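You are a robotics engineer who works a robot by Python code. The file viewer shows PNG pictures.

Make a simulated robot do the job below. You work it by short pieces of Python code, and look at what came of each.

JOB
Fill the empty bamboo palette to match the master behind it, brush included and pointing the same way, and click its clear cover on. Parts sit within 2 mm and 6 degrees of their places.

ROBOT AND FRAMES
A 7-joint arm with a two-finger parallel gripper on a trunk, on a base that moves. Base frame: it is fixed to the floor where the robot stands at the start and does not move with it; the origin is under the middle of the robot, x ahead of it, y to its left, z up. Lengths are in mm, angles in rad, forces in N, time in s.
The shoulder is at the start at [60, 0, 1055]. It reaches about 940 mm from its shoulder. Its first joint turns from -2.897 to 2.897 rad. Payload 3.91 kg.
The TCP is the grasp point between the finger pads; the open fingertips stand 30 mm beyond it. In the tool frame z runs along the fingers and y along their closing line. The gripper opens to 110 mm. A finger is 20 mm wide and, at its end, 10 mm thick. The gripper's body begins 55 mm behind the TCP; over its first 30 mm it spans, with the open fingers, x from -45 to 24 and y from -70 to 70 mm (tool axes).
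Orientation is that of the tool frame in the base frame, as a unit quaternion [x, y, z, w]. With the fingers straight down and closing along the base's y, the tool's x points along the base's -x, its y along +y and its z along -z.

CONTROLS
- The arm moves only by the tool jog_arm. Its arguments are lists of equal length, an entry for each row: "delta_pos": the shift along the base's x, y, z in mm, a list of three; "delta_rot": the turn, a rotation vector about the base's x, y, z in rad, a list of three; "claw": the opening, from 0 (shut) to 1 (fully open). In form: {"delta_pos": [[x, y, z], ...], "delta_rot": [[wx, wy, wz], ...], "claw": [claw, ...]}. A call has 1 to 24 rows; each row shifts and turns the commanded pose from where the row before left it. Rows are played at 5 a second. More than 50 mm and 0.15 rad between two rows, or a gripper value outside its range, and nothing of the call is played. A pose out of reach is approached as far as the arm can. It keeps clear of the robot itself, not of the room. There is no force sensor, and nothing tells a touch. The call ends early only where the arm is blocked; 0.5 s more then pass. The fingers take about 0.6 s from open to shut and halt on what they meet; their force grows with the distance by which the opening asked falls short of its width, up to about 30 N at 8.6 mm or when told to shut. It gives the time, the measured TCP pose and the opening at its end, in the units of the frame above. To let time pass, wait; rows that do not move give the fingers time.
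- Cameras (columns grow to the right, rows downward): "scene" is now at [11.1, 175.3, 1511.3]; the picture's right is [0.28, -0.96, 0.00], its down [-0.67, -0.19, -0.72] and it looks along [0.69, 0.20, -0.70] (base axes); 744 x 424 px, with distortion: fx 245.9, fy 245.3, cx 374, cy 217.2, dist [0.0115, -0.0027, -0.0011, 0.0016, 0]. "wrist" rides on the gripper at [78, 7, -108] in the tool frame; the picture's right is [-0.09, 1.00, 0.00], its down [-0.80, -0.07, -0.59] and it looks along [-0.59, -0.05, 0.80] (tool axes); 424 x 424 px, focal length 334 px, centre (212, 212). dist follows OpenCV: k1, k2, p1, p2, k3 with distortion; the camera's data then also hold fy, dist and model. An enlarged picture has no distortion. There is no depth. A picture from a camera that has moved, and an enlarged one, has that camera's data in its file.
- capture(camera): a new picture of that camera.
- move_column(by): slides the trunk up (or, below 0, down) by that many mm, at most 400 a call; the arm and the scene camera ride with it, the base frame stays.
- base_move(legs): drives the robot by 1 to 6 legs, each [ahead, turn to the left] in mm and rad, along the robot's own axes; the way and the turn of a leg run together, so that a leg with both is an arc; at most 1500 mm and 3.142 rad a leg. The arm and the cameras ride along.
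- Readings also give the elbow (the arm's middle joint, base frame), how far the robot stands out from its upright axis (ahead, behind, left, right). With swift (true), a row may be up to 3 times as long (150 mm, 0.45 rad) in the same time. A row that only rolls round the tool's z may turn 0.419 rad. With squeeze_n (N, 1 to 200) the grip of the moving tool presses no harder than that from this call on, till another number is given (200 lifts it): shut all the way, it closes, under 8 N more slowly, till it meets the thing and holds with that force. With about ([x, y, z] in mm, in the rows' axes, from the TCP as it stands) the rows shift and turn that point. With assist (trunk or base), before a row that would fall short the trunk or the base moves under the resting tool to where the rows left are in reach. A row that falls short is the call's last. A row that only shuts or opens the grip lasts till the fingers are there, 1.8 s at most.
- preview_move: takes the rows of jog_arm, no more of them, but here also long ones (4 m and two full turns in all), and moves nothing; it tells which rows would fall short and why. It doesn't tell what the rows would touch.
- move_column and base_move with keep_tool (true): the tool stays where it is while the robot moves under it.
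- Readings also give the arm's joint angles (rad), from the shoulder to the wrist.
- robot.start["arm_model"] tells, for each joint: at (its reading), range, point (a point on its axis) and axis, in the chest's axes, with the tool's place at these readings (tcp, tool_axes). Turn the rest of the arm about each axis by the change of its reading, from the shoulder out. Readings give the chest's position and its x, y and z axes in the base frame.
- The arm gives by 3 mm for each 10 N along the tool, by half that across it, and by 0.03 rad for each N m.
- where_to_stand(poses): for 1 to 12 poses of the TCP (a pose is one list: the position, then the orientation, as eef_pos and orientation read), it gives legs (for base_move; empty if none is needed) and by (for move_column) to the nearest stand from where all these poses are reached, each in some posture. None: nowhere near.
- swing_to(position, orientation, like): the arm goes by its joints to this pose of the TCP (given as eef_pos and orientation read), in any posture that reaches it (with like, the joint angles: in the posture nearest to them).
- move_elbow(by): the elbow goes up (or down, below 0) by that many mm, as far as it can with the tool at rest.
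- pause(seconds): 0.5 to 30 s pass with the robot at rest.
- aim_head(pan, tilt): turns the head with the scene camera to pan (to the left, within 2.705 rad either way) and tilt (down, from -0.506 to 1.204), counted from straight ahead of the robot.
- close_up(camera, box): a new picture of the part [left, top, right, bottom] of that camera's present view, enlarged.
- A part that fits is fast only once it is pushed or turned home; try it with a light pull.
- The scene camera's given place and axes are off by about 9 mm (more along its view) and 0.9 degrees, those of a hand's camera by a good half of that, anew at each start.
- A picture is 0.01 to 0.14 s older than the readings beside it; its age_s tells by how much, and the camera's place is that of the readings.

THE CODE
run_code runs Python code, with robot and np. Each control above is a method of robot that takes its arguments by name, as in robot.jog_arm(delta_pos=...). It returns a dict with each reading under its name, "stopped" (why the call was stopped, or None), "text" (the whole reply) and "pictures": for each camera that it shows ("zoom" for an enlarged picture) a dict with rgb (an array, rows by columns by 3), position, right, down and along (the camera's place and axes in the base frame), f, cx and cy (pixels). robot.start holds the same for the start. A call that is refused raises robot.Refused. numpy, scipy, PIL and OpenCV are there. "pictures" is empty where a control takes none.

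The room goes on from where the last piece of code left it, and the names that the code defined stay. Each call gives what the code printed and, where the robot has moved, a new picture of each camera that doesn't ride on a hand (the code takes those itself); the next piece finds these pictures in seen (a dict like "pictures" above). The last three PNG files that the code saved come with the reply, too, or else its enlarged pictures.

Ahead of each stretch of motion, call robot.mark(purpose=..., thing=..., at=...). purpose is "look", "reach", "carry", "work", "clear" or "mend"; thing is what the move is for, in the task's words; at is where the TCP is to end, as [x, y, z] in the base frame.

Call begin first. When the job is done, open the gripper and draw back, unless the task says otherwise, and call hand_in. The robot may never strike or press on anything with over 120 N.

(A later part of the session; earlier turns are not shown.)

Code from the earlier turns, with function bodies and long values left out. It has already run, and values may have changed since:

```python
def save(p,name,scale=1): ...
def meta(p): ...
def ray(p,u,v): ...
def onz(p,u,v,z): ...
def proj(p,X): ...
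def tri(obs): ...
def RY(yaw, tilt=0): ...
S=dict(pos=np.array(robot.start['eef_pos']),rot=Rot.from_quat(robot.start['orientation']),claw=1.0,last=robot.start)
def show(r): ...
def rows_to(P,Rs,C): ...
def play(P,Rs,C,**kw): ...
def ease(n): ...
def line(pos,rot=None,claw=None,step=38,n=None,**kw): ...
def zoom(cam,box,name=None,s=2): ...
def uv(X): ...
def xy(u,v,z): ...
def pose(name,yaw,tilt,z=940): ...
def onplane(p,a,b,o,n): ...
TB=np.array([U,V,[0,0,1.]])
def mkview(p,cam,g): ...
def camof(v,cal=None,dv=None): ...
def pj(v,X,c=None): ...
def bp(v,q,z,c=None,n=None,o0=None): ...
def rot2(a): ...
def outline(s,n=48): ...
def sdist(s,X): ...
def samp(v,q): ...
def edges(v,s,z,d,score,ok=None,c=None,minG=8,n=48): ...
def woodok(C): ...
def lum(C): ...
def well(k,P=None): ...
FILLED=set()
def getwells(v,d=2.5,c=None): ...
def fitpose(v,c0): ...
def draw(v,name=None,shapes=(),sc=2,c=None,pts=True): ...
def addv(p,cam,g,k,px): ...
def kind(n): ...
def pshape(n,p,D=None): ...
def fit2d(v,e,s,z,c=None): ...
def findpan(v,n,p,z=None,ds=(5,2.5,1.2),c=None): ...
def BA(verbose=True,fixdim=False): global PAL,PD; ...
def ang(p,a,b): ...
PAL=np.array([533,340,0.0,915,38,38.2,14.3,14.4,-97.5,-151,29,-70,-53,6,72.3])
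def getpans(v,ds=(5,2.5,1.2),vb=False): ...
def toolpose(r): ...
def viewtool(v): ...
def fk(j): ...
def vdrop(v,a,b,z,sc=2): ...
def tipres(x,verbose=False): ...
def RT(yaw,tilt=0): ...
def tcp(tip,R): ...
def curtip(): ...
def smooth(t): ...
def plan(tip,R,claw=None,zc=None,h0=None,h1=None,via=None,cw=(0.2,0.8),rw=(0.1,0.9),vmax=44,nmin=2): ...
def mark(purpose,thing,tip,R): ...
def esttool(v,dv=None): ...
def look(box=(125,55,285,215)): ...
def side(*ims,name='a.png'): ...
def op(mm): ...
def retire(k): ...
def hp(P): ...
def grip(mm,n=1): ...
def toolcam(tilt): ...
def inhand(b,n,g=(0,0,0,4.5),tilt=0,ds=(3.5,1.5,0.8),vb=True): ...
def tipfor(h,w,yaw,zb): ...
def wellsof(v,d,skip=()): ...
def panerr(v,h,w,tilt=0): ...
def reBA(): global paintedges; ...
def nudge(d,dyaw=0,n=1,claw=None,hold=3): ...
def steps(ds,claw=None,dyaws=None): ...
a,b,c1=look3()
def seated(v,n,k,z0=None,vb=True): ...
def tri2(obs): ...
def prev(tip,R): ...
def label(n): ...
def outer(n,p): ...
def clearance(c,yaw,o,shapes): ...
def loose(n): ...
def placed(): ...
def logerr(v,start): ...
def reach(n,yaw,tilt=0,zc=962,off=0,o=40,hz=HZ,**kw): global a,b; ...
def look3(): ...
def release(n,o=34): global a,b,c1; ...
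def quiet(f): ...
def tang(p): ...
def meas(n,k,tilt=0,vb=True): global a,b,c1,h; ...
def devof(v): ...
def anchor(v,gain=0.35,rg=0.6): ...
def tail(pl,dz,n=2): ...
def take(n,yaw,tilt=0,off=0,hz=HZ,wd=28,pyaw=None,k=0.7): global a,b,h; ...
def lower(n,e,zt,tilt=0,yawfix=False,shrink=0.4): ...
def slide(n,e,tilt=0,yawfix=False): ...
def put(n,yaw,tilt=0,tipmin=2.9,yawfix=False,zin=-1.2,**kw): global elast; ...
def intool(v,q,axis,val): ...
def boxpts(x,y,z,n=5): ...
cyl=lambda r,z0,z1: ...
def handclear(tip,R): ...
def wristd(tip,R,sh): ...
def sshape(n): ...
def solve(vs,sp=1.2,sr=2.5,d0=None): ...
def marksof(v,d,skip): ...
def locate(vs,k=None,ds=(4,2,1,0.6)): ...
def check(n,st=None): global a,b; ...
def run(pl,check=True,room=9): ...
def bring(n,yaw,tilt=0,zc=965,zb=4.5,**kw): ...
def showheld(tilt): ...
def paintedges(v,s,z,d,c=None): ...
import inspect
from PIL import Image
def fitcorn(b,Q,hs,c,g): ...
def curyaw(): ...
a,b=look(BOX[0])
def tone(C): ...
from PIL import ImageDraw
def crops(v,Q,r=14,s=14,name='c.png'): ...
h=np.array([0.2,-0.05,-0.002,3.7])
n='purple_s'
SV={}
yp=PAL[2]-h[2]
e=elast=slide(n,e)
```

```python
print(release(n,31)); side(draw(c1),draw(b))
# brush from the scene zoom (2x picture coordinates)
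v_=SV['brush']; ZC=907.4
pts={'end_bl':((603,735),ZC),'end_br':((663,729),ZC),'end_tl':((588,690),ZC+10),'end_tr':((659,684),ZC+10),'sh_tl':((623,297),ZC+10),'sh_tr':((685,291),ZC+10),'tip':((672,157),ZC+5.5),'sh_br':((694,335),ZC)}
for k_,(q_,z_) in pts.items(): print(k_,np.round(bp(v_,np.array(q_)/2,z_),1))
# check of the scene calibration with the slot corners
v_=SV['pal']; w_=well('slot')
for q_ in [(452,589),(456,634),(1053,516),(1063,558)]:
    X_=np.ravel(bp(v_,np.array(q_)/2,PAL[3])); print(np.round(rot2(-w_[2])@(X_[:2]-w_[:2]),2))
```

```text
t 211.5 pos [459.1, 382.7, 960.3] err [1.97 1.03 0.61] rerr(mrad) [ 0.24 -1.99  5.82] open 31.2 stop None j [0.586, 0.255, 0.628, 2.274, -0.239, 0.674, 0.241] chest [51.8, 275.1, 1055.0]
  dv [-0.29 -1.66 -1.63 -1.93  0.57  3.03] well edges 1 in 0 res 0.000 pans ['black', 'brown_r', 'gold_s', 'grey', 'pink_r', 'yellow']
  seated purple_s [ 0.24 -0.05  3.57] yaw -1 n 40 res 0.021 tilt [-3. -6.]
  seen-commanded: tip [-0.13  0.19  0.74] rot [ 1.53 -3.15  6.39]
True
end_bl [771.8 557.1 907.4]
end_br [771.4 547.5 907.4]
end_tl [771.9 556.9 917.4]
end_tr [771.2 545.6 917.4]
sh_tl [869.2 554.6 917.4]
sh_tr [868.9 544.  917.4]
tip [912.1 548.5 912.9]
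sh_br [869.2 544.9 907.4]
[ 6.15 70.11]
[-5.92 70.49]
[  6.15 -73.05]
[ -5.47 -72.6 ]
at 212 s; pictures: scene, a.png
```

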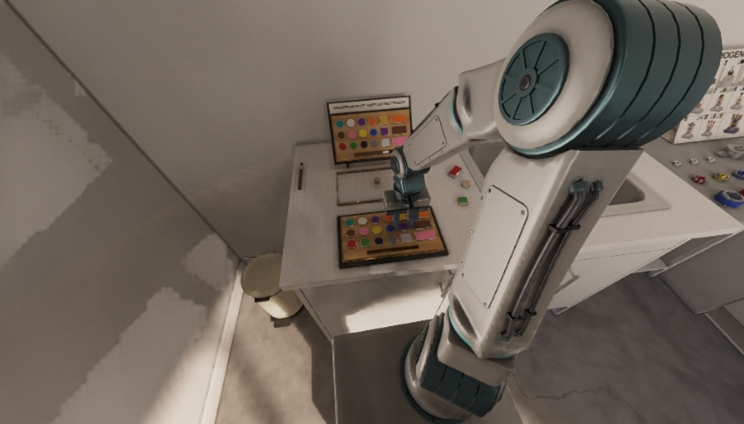

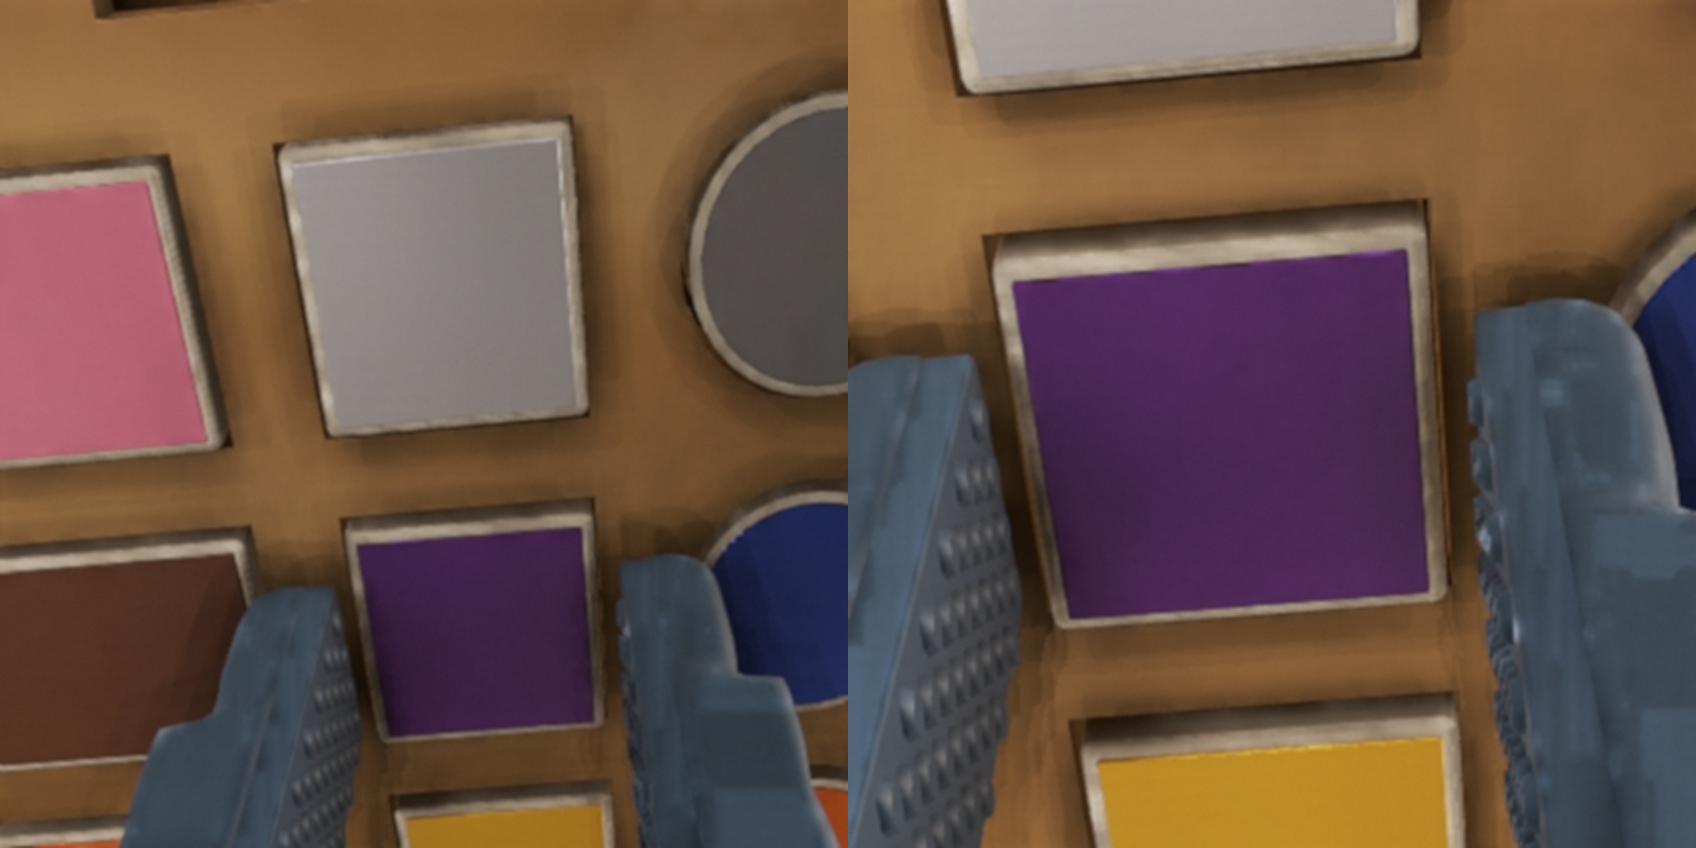

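```python
yg=-0.022
tipb=np.array([826.0,551.6,927.0])
mark('reach','brush',tipb+[0,0,-13.5],RT(yg,0))
pl=plan(tipb,RT(yg,0),op(28),zc=965,h0=950,h1=945,cw=(0.3,0.8))
print(len(pl[0]), np.round([TB@p_ for p_ in pl[0]],0)[:,:3].tolist())
run(tail(pl,-3))
a,b=look((100,0,340,240)); side(draw(a),draw(b)); print(S['last']['text'])
```

```text
14 [[546.0, 249.0, 971.0], [559.0, 262.0, 981.0], [578.0, 283.0, 987.0], [601.0, 308.0, 991.0], [627.0, 336.0, 993.0], [655.0, 367.0, 995.0], [684.0, 398.0, 995.0], [713.0, 430.0, 995.0], [742.0, 460.0, 993.0], [768.0, 488.0, 990.0], [791.0, 513.0, 985.0], [809.0, 534.0, 978.0], [822.0, 547.0, 968.0], [826.0, 552.0, 957.0]]
t 215.2 pos [648.0, 755.3, 953.4] err [ 0.56  2.07 -0.6 ] rerr(mrad) [ 1.49  4.22 -1.29] open 28.6 stop None j [-0.283, 1.169, 0.534, 0.614, -0.489, 1.435, 0.611] chest [51.9, 275.2, 1054.6]
clock: 215.2
eef_pos: [648.0, 755.3, 953.4]
orientation: [-0.124, 0.992, 0.001, -0.002]
opening: 28.6
joint angles: [-0.283, 1.169, 0.534, 0.614, -0.489, 1.435, 0.611]
elbow: [409.5, 498.8, 1171.9]
joints allow a turn about the tool's z of: [2.443, -3.665]
trunk travel left (down, up): [-501.0, 109.0]
robot x, y, heading: [52.9, 273.6, 0.274]
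stands out: [760.0, 250.0, 355.0, 258.0]
chest position: [51.9, 275.2, 1054.6]
chest axes: [[0.9618, 0.2738, 0.0], [-0.2738, 0.9618, -0.0002], [0.0, 0.0002, 1.0]]
head pan, tilt: [-0.15, 0.902]
at 215 s; pictures: scene, a.png
```

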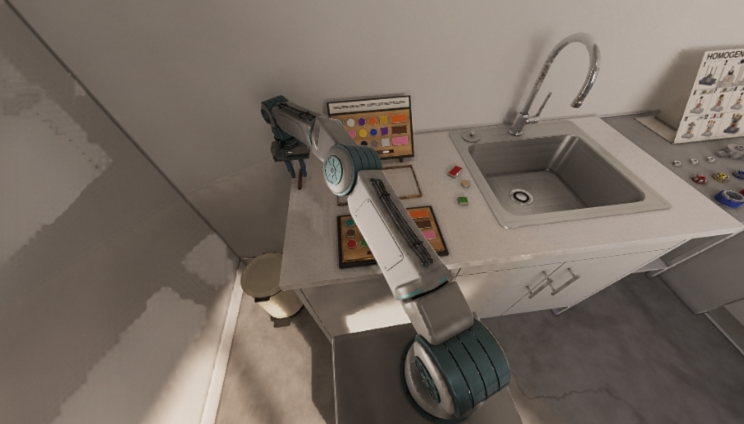

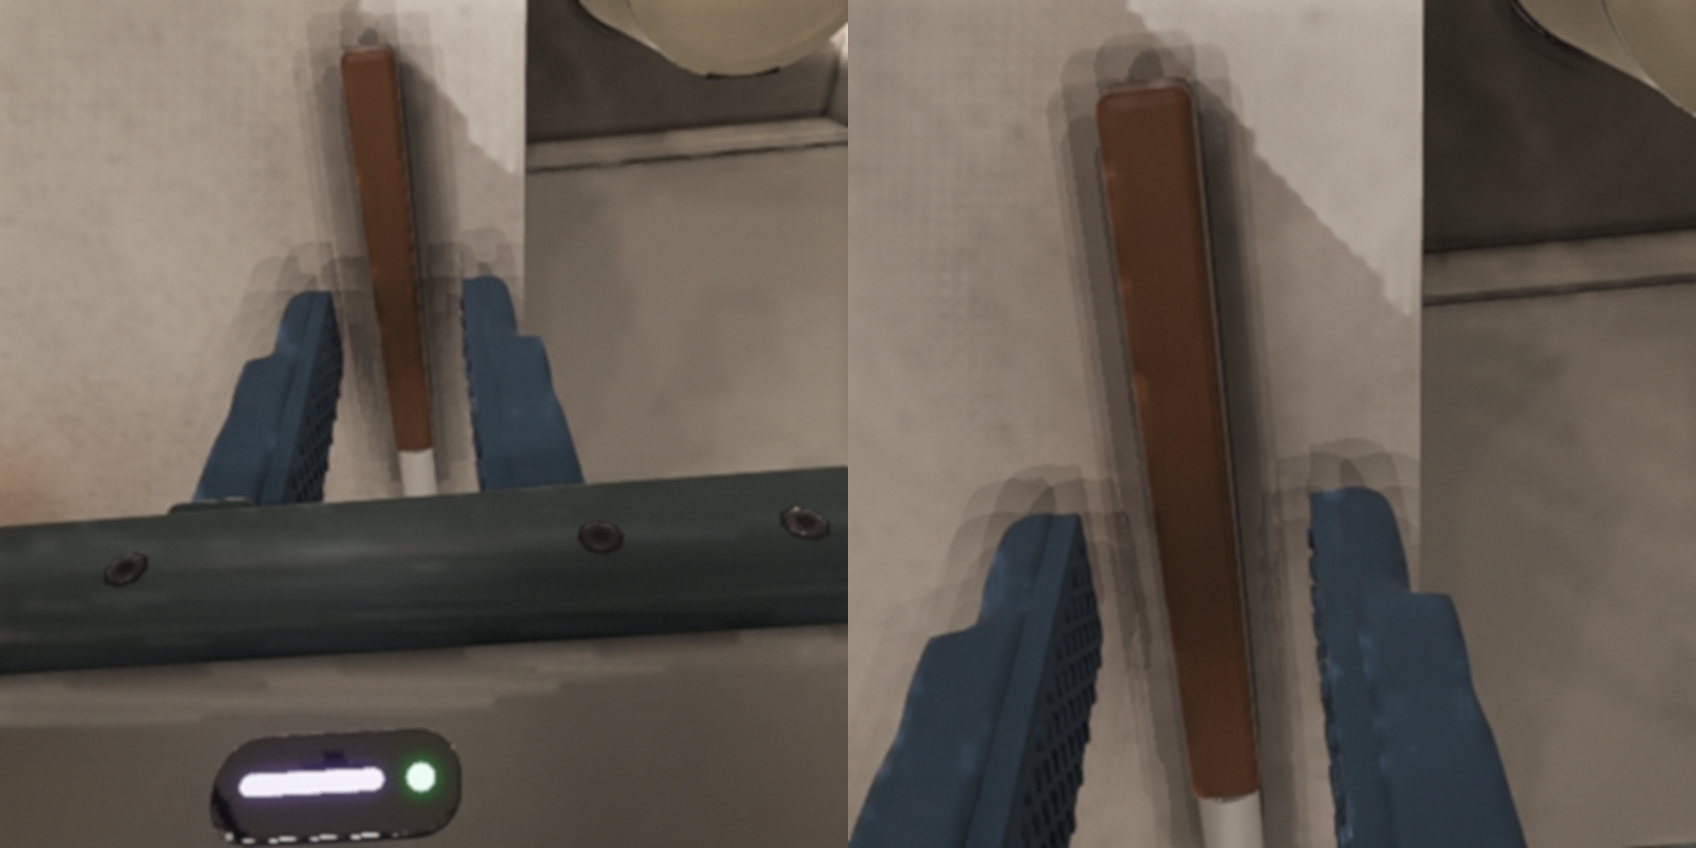

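```python
from scipy.ndimage import map_coordinates, gaussian_filter1d
def prof(v,p0,p1,N=None):
    p0,p1=np.array(p0,float),np.array(p1,float); N=N or int(np.linalg.norm(p1-p0)*4)+1
    T_=np.linspace(0,1,N); q=p0+T_[:,None]*(p1-p0)
    return q,np.stack([map_coordinates(v['rgb'][...,i].astype(float),[q[:,1]-.5,q[:,0]-.5],order=1,mode='nearest') for i in range(3)],1)
def stepat(v,p0,p1,fn,sg=2.5):
    q,C_=prof(v,p0,p1); s_=gaussian_filter1d(fn(C_),sg,order=1); i=np.argmax(s_[3:-3])+3
    d_=0.5*(s_[i-1]-s_[i+1])/(s_[i-1]-2*s_[i]+s_[i+1]-1e-9)
    return q[i]+(q[1]-q[0])*np.clip(d_,-1,1),s_[i]
red=lambda C_:(C_[:,0]-C_[:,2])/(C_.sum(1)+20)*100
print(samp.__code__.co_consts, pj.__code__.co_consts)
def brushedges(b,zt):
    tc=toolcam(0); Lq=[];Rq=[]
    for x_ in np.arange(-48,38,6.):
        Lq.append(stepat(b,*pj(b,np.array([[x_,-10,zt],[x_,-1,zt]]),tc),red)[0])
        Rq.append(stepat(b,*pj(b,np.array([[x_,11,zt],[x_,1,zt]]),tc),red)[0])
    Eq=[stepat(b,*pj(b,np.array([[-62,y_,zt],[-48,y_,zt]]),tc),red)[0] for y_ in(-2.5,0,2.5)]
    Sq=[stepat(b,*pj(b,np.array([[52,y_,zt],[34,y_,zt]]),tc),red)[0] for y_ in(-2,0,2)]
    return map(np.array,(Lq,Rq,Eq,Sq))
t_,R_=esttool(a); zt=917.4-(t_+R_@[0,0,30])[2]; print('est tip',t_+R_@[0,0,30],curtip(),zt)
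Lq,Rq,Eq,Sq=brushedges(b,zt)
tc=toolcam(0)
for nm,q_,z_ in(('L',Lq,zt-1),('R',Rq,zt-9),('Rtop',Rq,zt-1),('E',Eq,zt-9),('S',Sq,zt-0.5)):
    X_=np.array([np.ravel(bp(b,q,z_,tc)) for q in q_]); print(nm,np.round(X_[:,0],2),np.round(X_[:,1],2), np.round(np.polyfit(X_[:,0],X_[:,1],1),4) if len(X_)>4 else '')
def mkpts(v,Qs,sc=3,name='p.png'):
    im=Image.fromarray(v['rgb']).resize((v['rgb'].shape[1]*sc,v['rgb'].shape[0]*sc),Image.BICUBIC); d=ImageDraw.Draw(im)
    for q_,col in zip(Qs,[(255,0,255),(0,255,0),(0,255,255),(255,255,0),(255,0,0),(0,0,255)]*3):
        for q in np.reshape(q_,(-1,2)): d.ellipse([q[0]*sc-1.5,q[1]*sc-1.5,q[0]*sc+1.5,q[1]*sc+1.5],fill=col)
    im.save(name); return im
mkpts(b,[Lq,Rq,Eq,Sq])
```

```text
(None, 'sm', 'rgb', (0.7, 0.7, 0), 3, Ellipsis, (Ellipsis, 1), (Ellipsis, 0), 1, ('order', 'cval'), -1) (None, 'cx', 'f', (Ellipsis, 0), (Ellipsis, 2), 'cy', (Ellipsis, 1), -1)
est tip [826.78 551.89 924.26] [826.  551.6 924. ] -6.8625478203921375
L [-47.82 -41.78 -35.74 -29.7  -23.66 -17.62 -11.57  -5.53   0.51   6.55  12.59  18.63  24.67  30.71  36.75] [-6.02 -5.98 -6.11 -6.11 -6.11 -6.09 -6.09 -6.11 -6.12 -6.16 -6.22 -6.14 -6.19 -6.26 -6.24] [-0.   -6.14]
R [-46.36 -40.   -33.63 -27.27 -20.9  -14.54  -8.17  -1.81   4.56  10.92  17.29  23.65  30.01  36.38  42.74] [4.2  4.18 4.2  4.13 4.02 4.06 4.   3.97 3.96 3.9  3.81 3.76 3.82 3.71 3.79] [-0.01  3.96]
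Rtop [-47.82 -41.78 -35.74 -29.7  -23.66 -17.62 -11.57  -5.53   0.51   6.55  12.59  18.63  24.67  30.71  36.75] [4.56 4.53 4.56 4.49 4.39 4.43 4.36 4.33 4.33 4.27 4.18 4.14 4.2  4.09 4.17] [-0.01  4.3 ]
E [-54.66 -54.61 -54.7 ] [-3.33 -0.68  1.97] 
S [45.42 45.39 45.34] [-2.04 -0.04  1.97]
at 215 s; pictures: p.png
```

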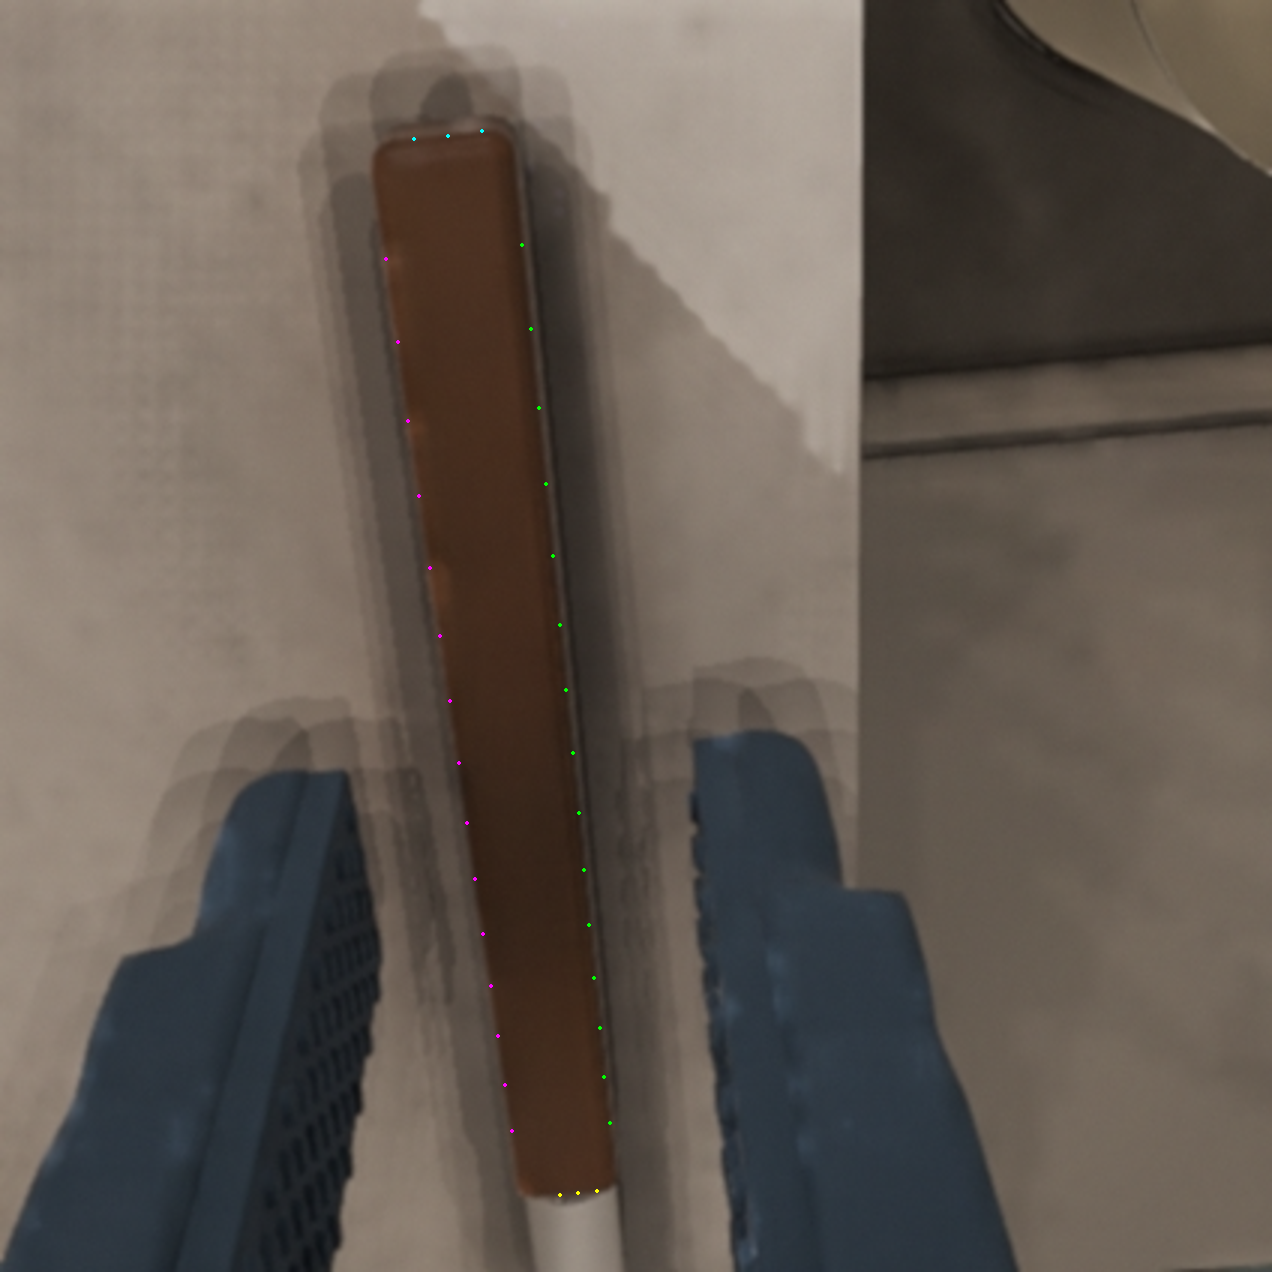

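```python
import cv2
def prof(v,p0,p1,N=None):
    p0,p1=np.array(p0,float),np.array(p1,float); N=N or int(np.linalg.norm(p1-p0)*4)+1
    T_=np.linspace(0,1,N); q=p0+T_[:,None]*(p1-p0)
    return q,np.stack([map_coordinates(v['rgb'][...,i].astype(float),[q[:,1],q[:,0]],order=1,mode='nearest') for i in range(3)],1)
vm=SV['master']; img=vm['rgb'].astype(float)
guess={(0,0):(416,343),(0,2):(653,322),(0,3):(770,311),(1,0):(431,468),(1,1):(549,457),(1,2):(665,446),(1,3):(782,435),(2,0):(446,589),(2,1):(562,578),(2,2):(678,567),(0,4):(889,302),(1,4):(900,424),(0,5):(1052,288),(1,5):(1060,410),(2,5):(1070,530)}
src=[];dst=[]
from scipy import ndimage as ndi
for k_,q_ in guess.items():
    q_=np.array(q_)//2; col=np.median(img[q_[1]-5:q_[1]+5,q_[0]-5:q_[0]+5].reshape(-1,3),0)
    m_=np.linalg.norm(ndi.gaussian_filter(img,(0.7,0.7,0))-col,axis=2)<32; lb,_=ndi.label(m_); mm=ndi.binary_fill_holes(lb==lb[q_[1],q_[0]]); cy_,cx_=ndi.center_of_mass(mm)
    if np.hypot(cx_-q_[0],cy_-q_[1])<2:
        w_=well(k_); ws=well('slot'); src.append((cx_,cy_)); dst.append(rot2(-ws[2])@(np.array(w_[:2])-ws[:2]))
src=np.array(src);dst=np.array(dst); Hm,_=cv2.findHomography(src,dst); print(len(src),np.abs(cv2.perspectiveTransform(src[None],Hm)[0]-dst).max())
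sc_=10; A_=np.array([[0,-sc_,780],[-sc_,0,120],[0,0,1.]])
W_=cv2.warpPerspective(vm['rgb'],A_@Hm,(1560,240),flags=cv2.INTER_CUBIC)
im=Image.fromarray(np.clip(W_*1.5,0,255).astype(np.uint8)); d=ImageDraw.Draw(im)
for y_ in range(-70,71,10): d.line([780-y_*sc_,0,780-y_*sc_,25],fill=(255,255,255)); d.text((783-y_*sc_,5),str(y_))
im.save('m.png')
vb_=SV['brush']; 
for z_ in (917.4,918.4):
    G_=np.array([[[ (u_),(v_),z_] for u_ in np.arange(760,920,0.1)] for v_ in np.arange(565,538,-0.1)])
    q_=pj(vb_,G_.reshape(-1,3)).reshape(G_.shape[0],G_.shape[1],2).astype(np.float32)
    im=Image.fromarray(np.clip(cv2.remap(vb_['rgb'],q_[...,0],q_[...,1],cv2.INTER_CUBIC)*1.5,0,255).astype(np.uint8)); d=ImageDraw.Draw(im)
    for u_ in range(760,920,10): d.line([(u_-760)*10,0,(u_-760)*10,25],fill=(255,255,255)); d.text(((u_-760)*10+3,5),str(u_))
    im.save('b%d.png'%z_)
```

```text
15 0.11758249019834466
at 215 s; pictures: m.png, b917.png, b918.png
```

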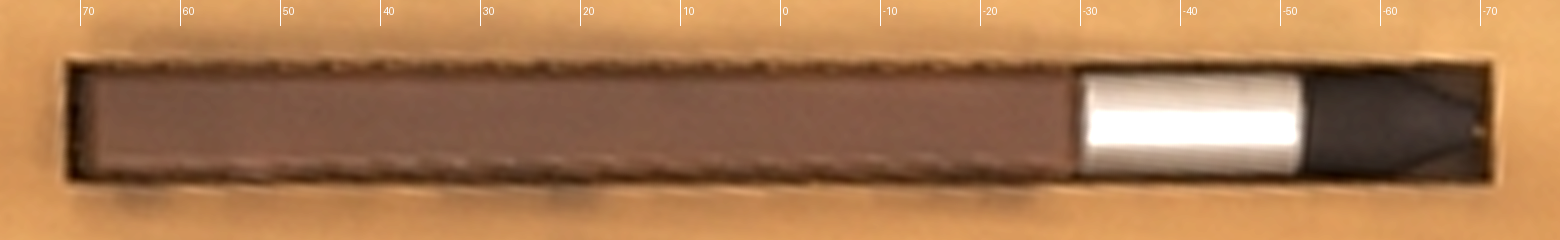

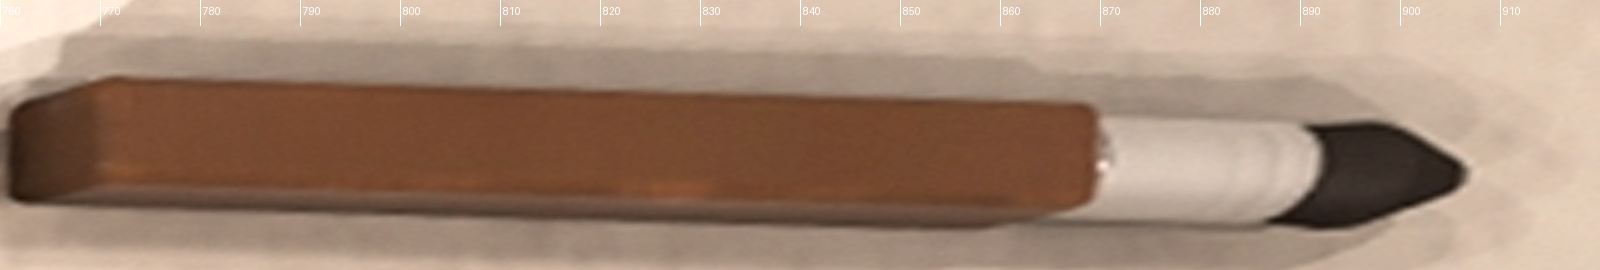

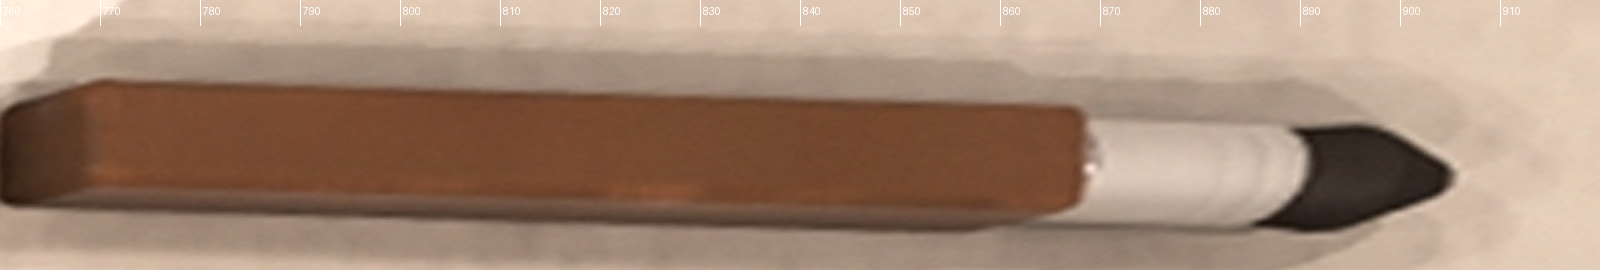

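```python
dd=rot2(yg)@[0.0,-0.7]
mark('reach','brush',curtip()+[*dd,-9.3],RT(yg,0))
steps([[*dd,-5.5],[0,0,-3.8],[0,0,0]],claw=[op(23),op(19),op(5)],dyaws=[-0.003,0,0])
def bview():
    global a,b
    a,b=look((100,0,340,240))
bview(); print(S['last']['opening'])
t_,R_=esttool(a); zt=917.4-(t_+R_@[0,0,30])[2]; print('est tip',t_+R_@[0,0,30],curtip(),zt)
side(draw(a),draw(b))
```

```text
t 216.5 pos [649.6, 754.0, 945.4] err [1.99 1.45 0.7 ] rerr(mrad) [1.49 4.22 1.71] open 10.1 stop None j [-0.278, 1.171, 0.531, 0.639, -0.489, 1.41, 0.616] chest [51.9, 275.2, 1054.6]
10.1
est tip [826.55 550.74 914.86] [825.98 550.9  914.7 ] 2.5374584414893206
at 217 s; pictures: scene, a.png
```

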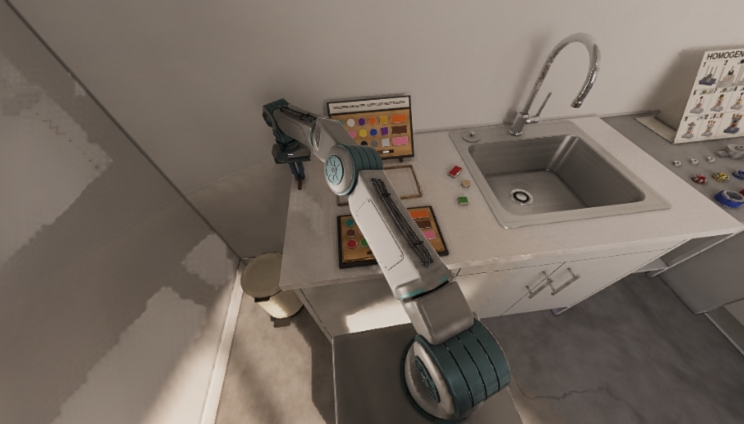

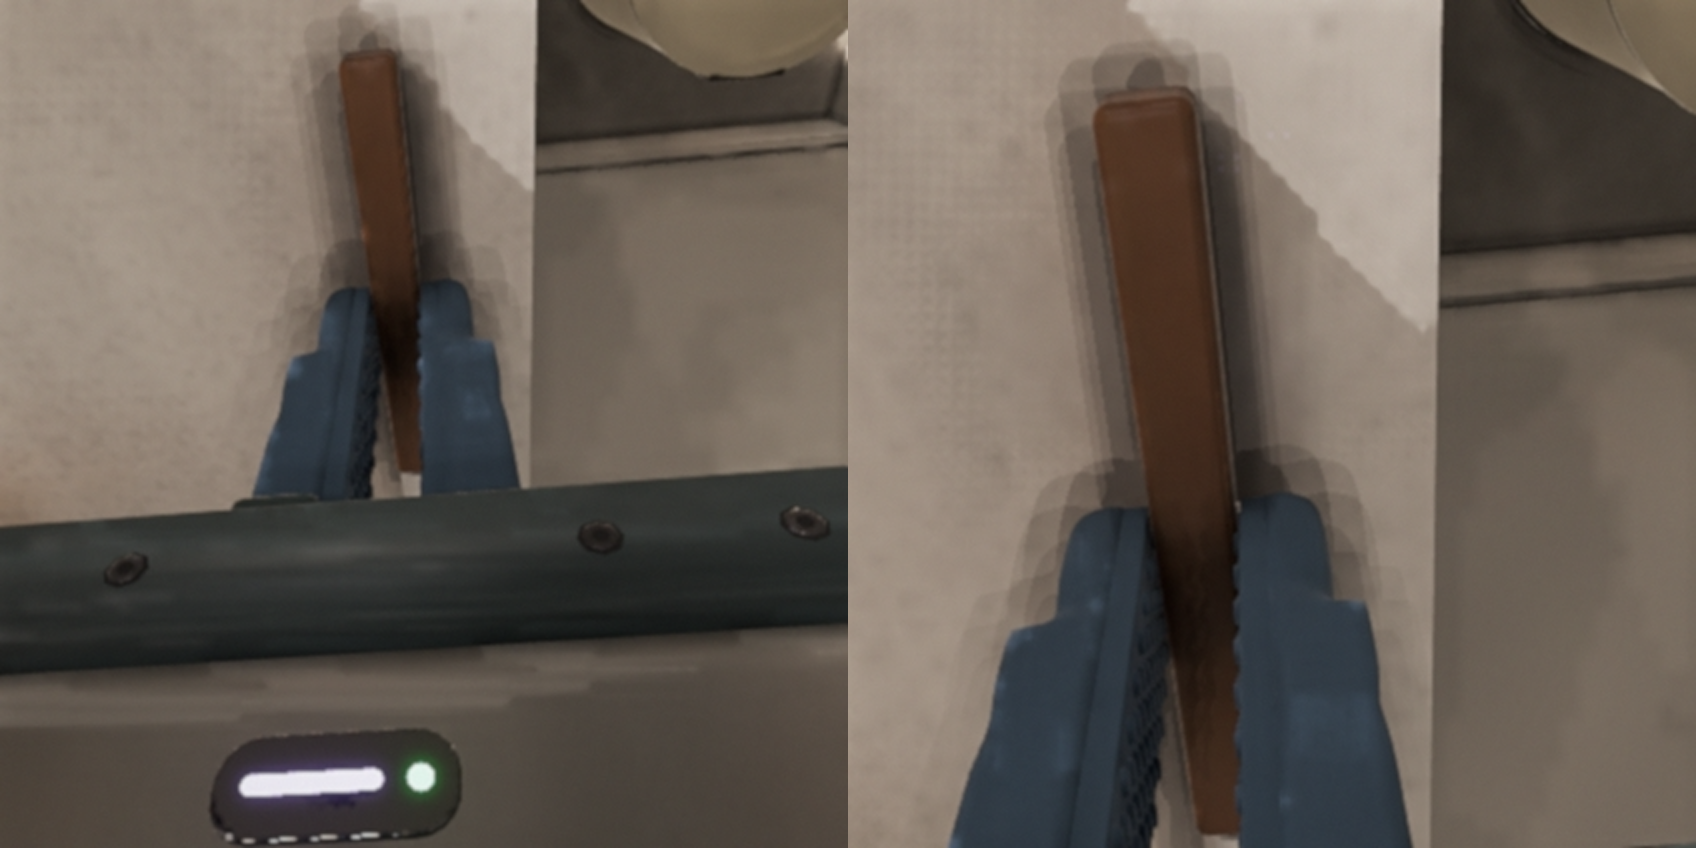

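```python
def brushhand(zt,show=True,xe=-55.5):
    tc=toolcam(0)
    v1=mkview(zoom('wrist',(140,5,250,115)),'wrist',a['g']); v2=mkview(zoom('wrist',(150,150,250,250)),'wrist',a['g'])
    Lq=[stepat(v1,*pj(v1,np.array([[x_,-8,zt],[x_,-3,zt]]),tc),red,4)[0] for x_ in np.arange(-51,-24,4.)]
    Rq=[stepat(v1,*pj(v1,np.array([[x_,8,zt],[x_,2,zt]]),tc),red,4)[0] for x_ in np.arange(-51,-24,4.)]
    Eq=[stepat(v1,*pj(v1,np.array([[xe-4,y_,zt],[xe+4,y_,zt]]),tc),red,4)[0] for y_ in(-2.5,0,2.5)]
    L2=[stepat(v2,*pj(v2,np.array([[x_,-8,zt],[x_,-3,zt]]),tc),red,4)[0] for x_ in np.arange(26,42,4.)]
    Sq=[stepat(v2,*pj(v2,np.array([[xe+105,y_,zt],[xe+95,y_,zt]]),tc),red,4)[0] for y_ in(-3,-1.5,0)]
    B=lambda v,q_,z_:np.array([np.ravel(bp(v,q,z_,tc)) for q in q_])
    XL=np.r_[B(v1,Lq,zt-1),B(v2,L2,zt-1)]; XR=B(v1,Rq,zt-1); XE=B(v1,Eq,zt-1); XS=B(v2,Sq,zt-0.8)
    print('L',np.round(XL[:,1],2),'fit',(np.polyfit(XL[:,0],XL[:,1],1)*[1000,1]).round(2)); print('R',np.round(XR[:,1],2)); print('E',XE[:,0].round(2),'S',XS[:,0].round(2),'len',(XS[:,0].mean()-XE[:,0].mean()).round(2))
    if show:
        i1=mkpts(v1,[Lq,Rq,Eq],2); i2=mkpts(v2,[L2,Sq],2); Image.fromarray(np.concatenate([np.array(i1),np.array(i2)],1)).save('p.png')
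    return v1,v2
v1,v2=brushhand(3.9)
```

```text
L [-5.34 -5.35 -5.36 -5.34 -5.33 -5.44 -5.31 -5.52 -5.53 -5.54 -5.66] fit [-2.89 -5.47]
R [5.37 5.37 5.35 5.34 5.3  5.31 5.31]
E [-56.35 -56.33 -56.34] S [44.27 44.18 44.15] len 100.54
at 217 s; pictures: p.png
```

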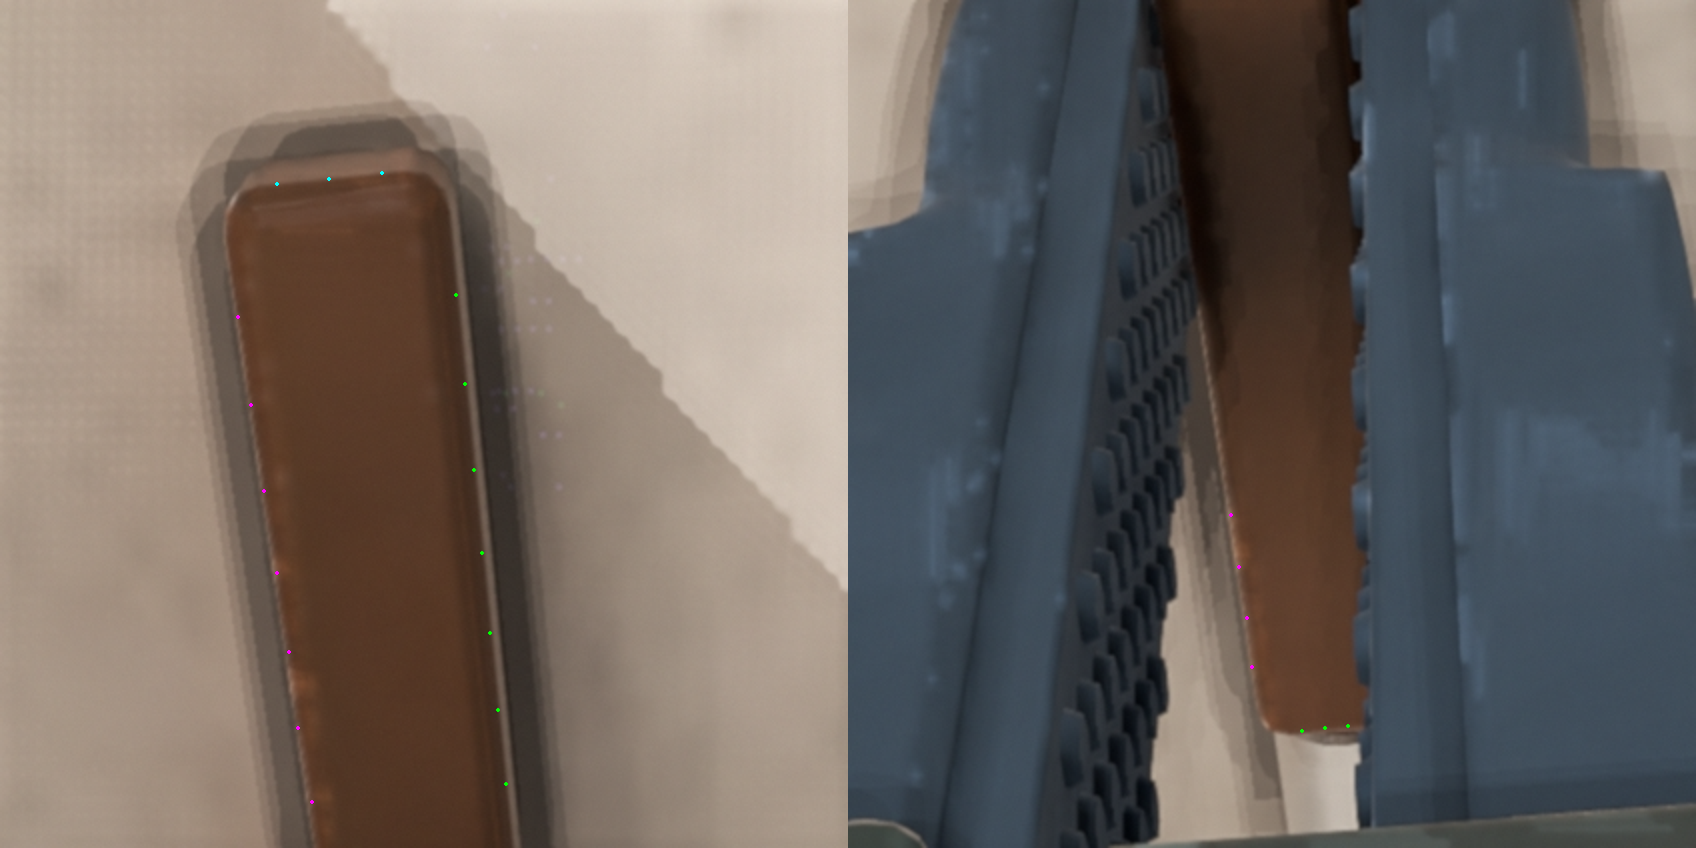

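```python
h=np.array([13.6,-0.08,-0.002,4.5]); ws=well('slot')
yp=PAL[2]-np.pi/2-h[2]
tipp=tipfor(h,ws,yp,PAL[3]+4.5+4); print(tipp, wristd(tipp,RT(yp,0)) if wristd.__code__.co_argcount==2 else '')
mark('carry','brush',tipfor(h,ws,yp,PAL[3]-2.5),RT(yp,0)); st=curtip()
pl=plan(tipp,RT(yp,0),zc=968,rw=(0.12,0.9),h0=945,h1=960)
print(len(pl[0]), np.round([TB@p_ for p_ in pl[0]],0)[:,:3].tolist())
run(tail(pl,-4))
a,b,c1=look3(); locate([a,b,c1],'slot')
v1,v2=brushhand(4.5,xe=-56.3)
side(draw(a),draw(c1))
```

```text
[472.95 303.32 939.91] 
18 [[825.0, 550.0, 954.0], [818.0, 545.0, 967.0], [805.0, 536.0, 978.0], [786.0, 523.0, 985.0], [763.0, 507.0, 991.0], [738.0, 489.0, 994.0], [711.0, 470.0, 996.0], [683.0, 450.0, 998.0], [654.0, 430.0, 998.0], [625.0, 410.0, 998.0], [597.0, 390.0, 998.0], [570.0, 371.0, 997.0], [545.0, 354.0, 996.0], [522.0, 338.0, 994.0], [502.0, 324.0, 992.0], [486.0, 312.0, 987.0], [476.0, 305.0, 979.0], [473.0, 303.0, 970.0]]
t 220.8 pos [375.6, 420.2, 964.6] err [ 1.52  0.97 -1.31] rerr(mrad) [ 1.58 -1.23  1.97] open 10.1 stop None j [0.115, 0.068, 0.297, 2.457, -0.031, 0.616, 1.81] chest [51.9, 275.1, 1054.9]
  dv [-1.15 -0.51 -1.41  5.67 -3.55 -1.55] well edges 37 in 1 res 0.083 pans ['black', 'blue', 'green', 'grey', 'pink', 'yellow']
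L [-5.89 -5.32 -5.29 -5.91 -5.29 -5.94 -5.94 -5.36 -6.15 -5.28 -6.21] fit [-1.94 -5.71]
R [5.38 5.36 5.36 5.35 5.34 5.33 5.31]
E [-55.63 -55.7  -55.86] S [43.73 43.75 43.96] len 99.54
at 221 s; pictures: scene, p.png, a.png
```

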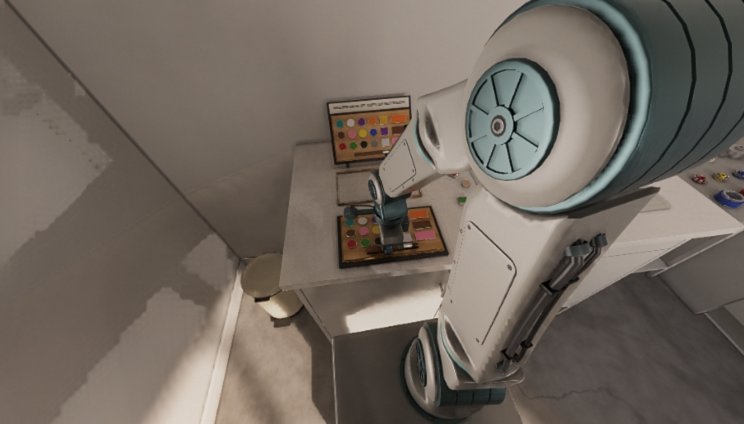

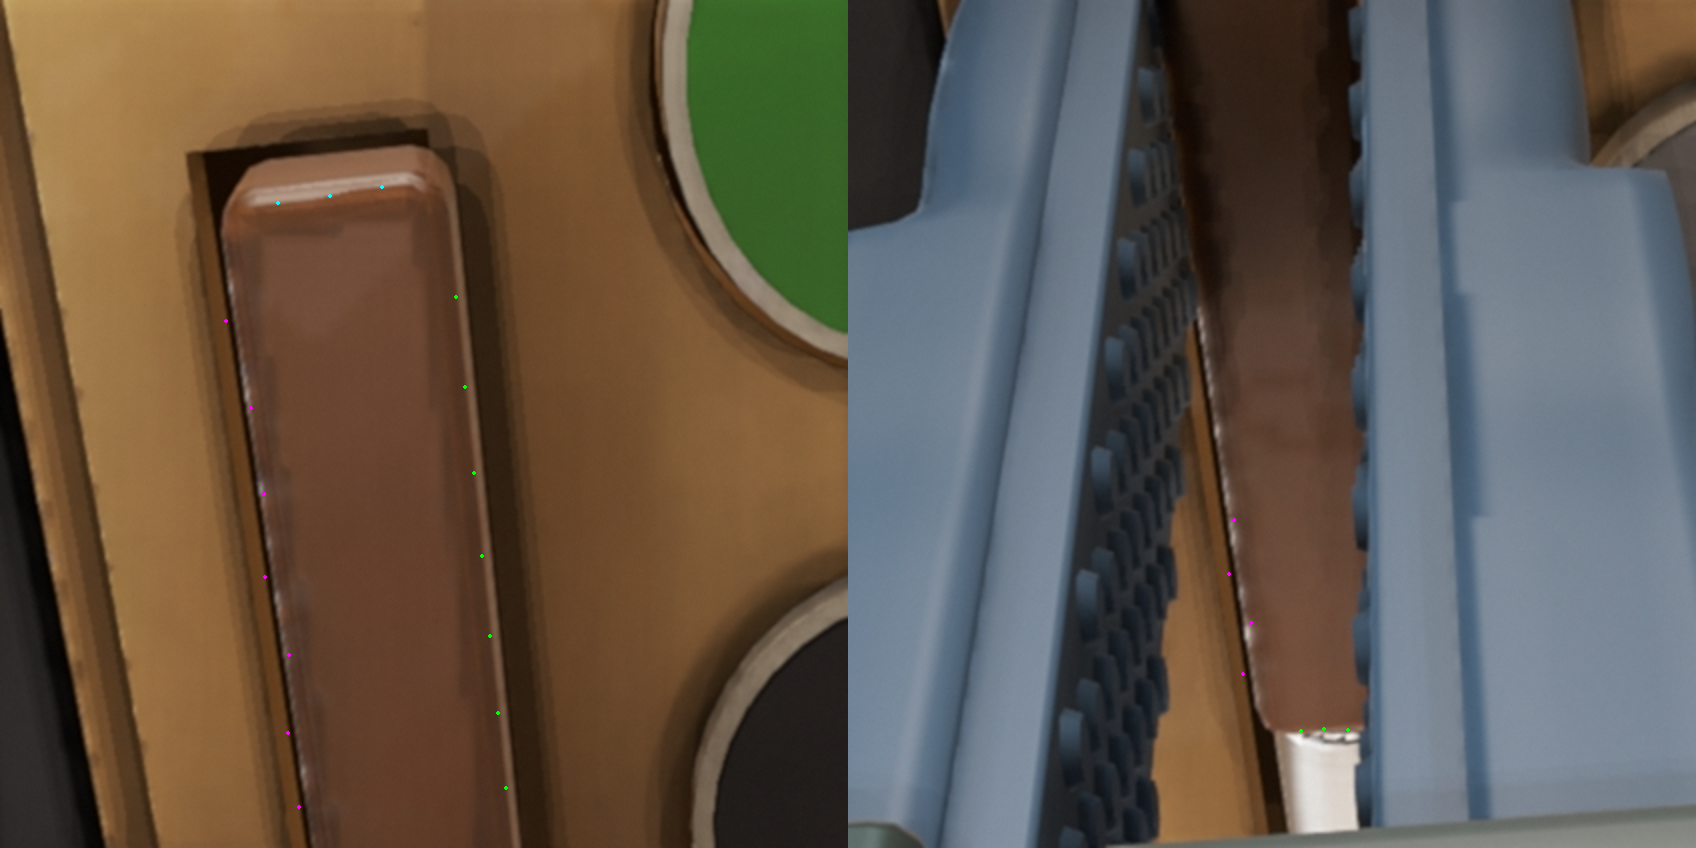

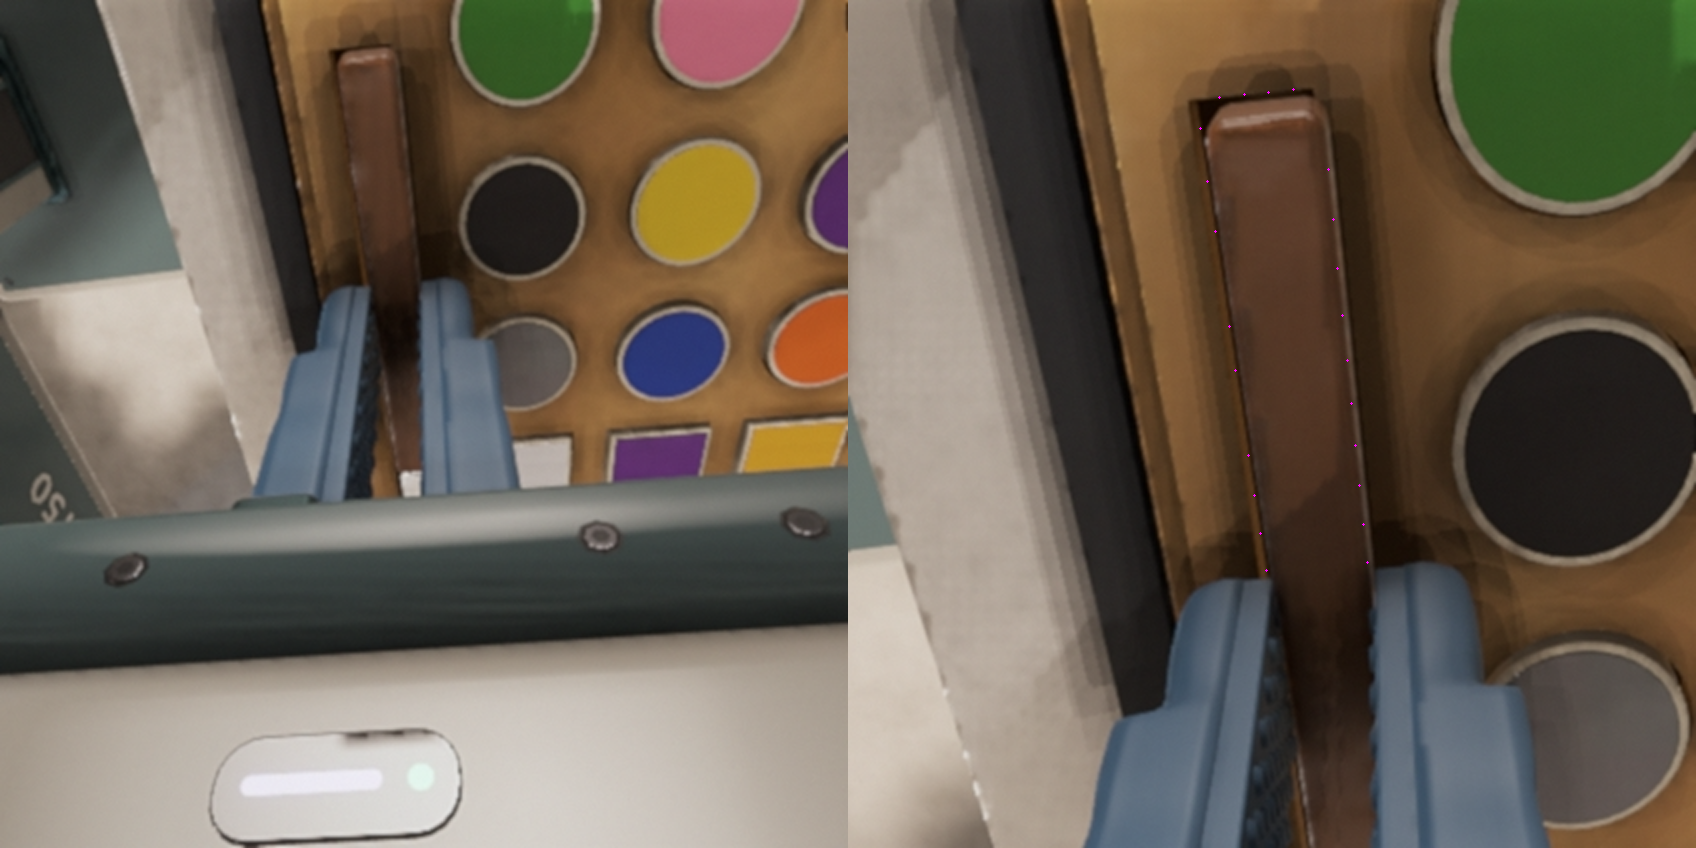

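```python
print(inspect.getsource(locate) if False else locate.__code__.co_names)
bright=lambda C_:C_.sum(1)
def slotrel(v1,v2,show=True):
    t_,R_=esttool(a); tp=t_+R_@[0,0,30]; zr=PAL[3]-tp[2]; tc=toolcam(0)
    ws=well('slot'); Rl=R_@RY(0,0).as_matrix().T
    def tohand(X_): return (np.array(X_)-tp)@Rl
    def sl(s_,t2): return tohand(np.r_[np.array(ws[:2])+rot2(ws[2])@[s_,t2],PAL[3]])
    print('model: slot left edge',sl(-ws[3],ws[4]).round(2),sl(-ws[3],-ws[4]).round(2),'centre',sl(0,0).round(2),'zr',round(zr,2))
    p0,p1=sl(-ws[3],ws[4]),sl(-ws[3],-ws[4]); ed=lambda x_:p0+(p1-p0)*(x_-p0[0])/(p1[0]-p0[0])
    dk=lambda C_:-C_.sum(1)
    Lq=[stepat(v1,*pj(v1,np.array([ed(x_)+[0,-1.6,0],ed(x_)+[0,0.6,0]]),tc),dk,3)[0] for x_ in np.arange(-54,-24,4.)]
    L2=[stepat(v2,*pj(v2,np.array([ed(x_)+[0,-1.6,0],ed(x_)+[0,0.6,0]]),tc),dk,3)[0] for x_ in np.arange(38,62,4.)]
    Eq=[stepat(v1,*pj(v1,np.array([p0+[-2,y_,0],p0+[1.0,y_,0]]),tc),dk,3)[0] for y_ in(2,4,6,8,10)]
    B=lambda v,q_,z_:np.array([np.ravel(bp(v,q,z_,tc)) for q in q_])
    XL=np.r_[B(v1,Lq,p0[2]),B(v2,L2,ed(50)[2])]; XE=B(v1,Eq,p0[2]); f_=np.polyfit(XL[:,0],XL[:,1],1)
    print('seen L',XL[:,1].round(2),'E',XE[:,0].round(2))
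    err=np.array([h[0]-(np.median(XE[:,0])+ws[4]),h[1]-(np.polyval(f_,h[0])+ws[3]),h[2]-f_[0]])
    print('brush - slot in hand frame: x %.2f y %.2f yaw %.4f | bottom over top %.2f'%(*err,h[3]-10-sl(0,0)[2]))
    if show:
        i1=mkpts(v1,[Lq,Eq],2); i2=mkpts(v2,[L2],2); Image.fromarray(np.concatenate([np.array(i1),np.array(i2)],1)).save('p.png')
    return err,h[3]-10-sl(0,0)[2]
FILLED.add('slot'); 
for v_ in (a,b,c1): v_['E'].clear()
locate([a,b,c1],'slot')
err,zb=slotrel(v1,v2); print(panerr(a,h,well('slot'),0), devof(a))
```

```text
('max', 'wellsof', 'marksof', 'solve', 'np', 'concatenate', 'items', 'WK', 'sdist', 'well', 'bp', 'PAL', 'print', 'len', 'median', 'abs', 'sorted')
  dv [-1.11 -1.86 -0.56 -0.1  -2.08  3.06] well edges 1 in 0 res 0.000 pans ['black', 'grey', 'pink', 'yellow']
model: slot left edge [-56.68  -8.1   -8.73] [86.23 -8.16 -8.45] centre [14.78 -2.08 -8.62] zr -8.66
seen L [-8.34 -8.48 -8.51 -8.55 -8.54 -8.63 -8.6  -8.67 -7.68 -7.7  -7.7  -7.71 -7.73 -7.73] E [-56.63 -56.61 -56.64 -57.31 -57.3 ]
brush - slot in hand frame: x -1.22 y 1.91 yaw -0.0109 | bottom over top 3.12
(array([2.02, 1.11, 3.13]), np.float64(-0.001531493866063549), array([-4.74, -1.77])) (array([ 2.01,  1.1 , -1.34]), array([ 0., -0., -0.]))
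at 221 s; pictures: p.png
```

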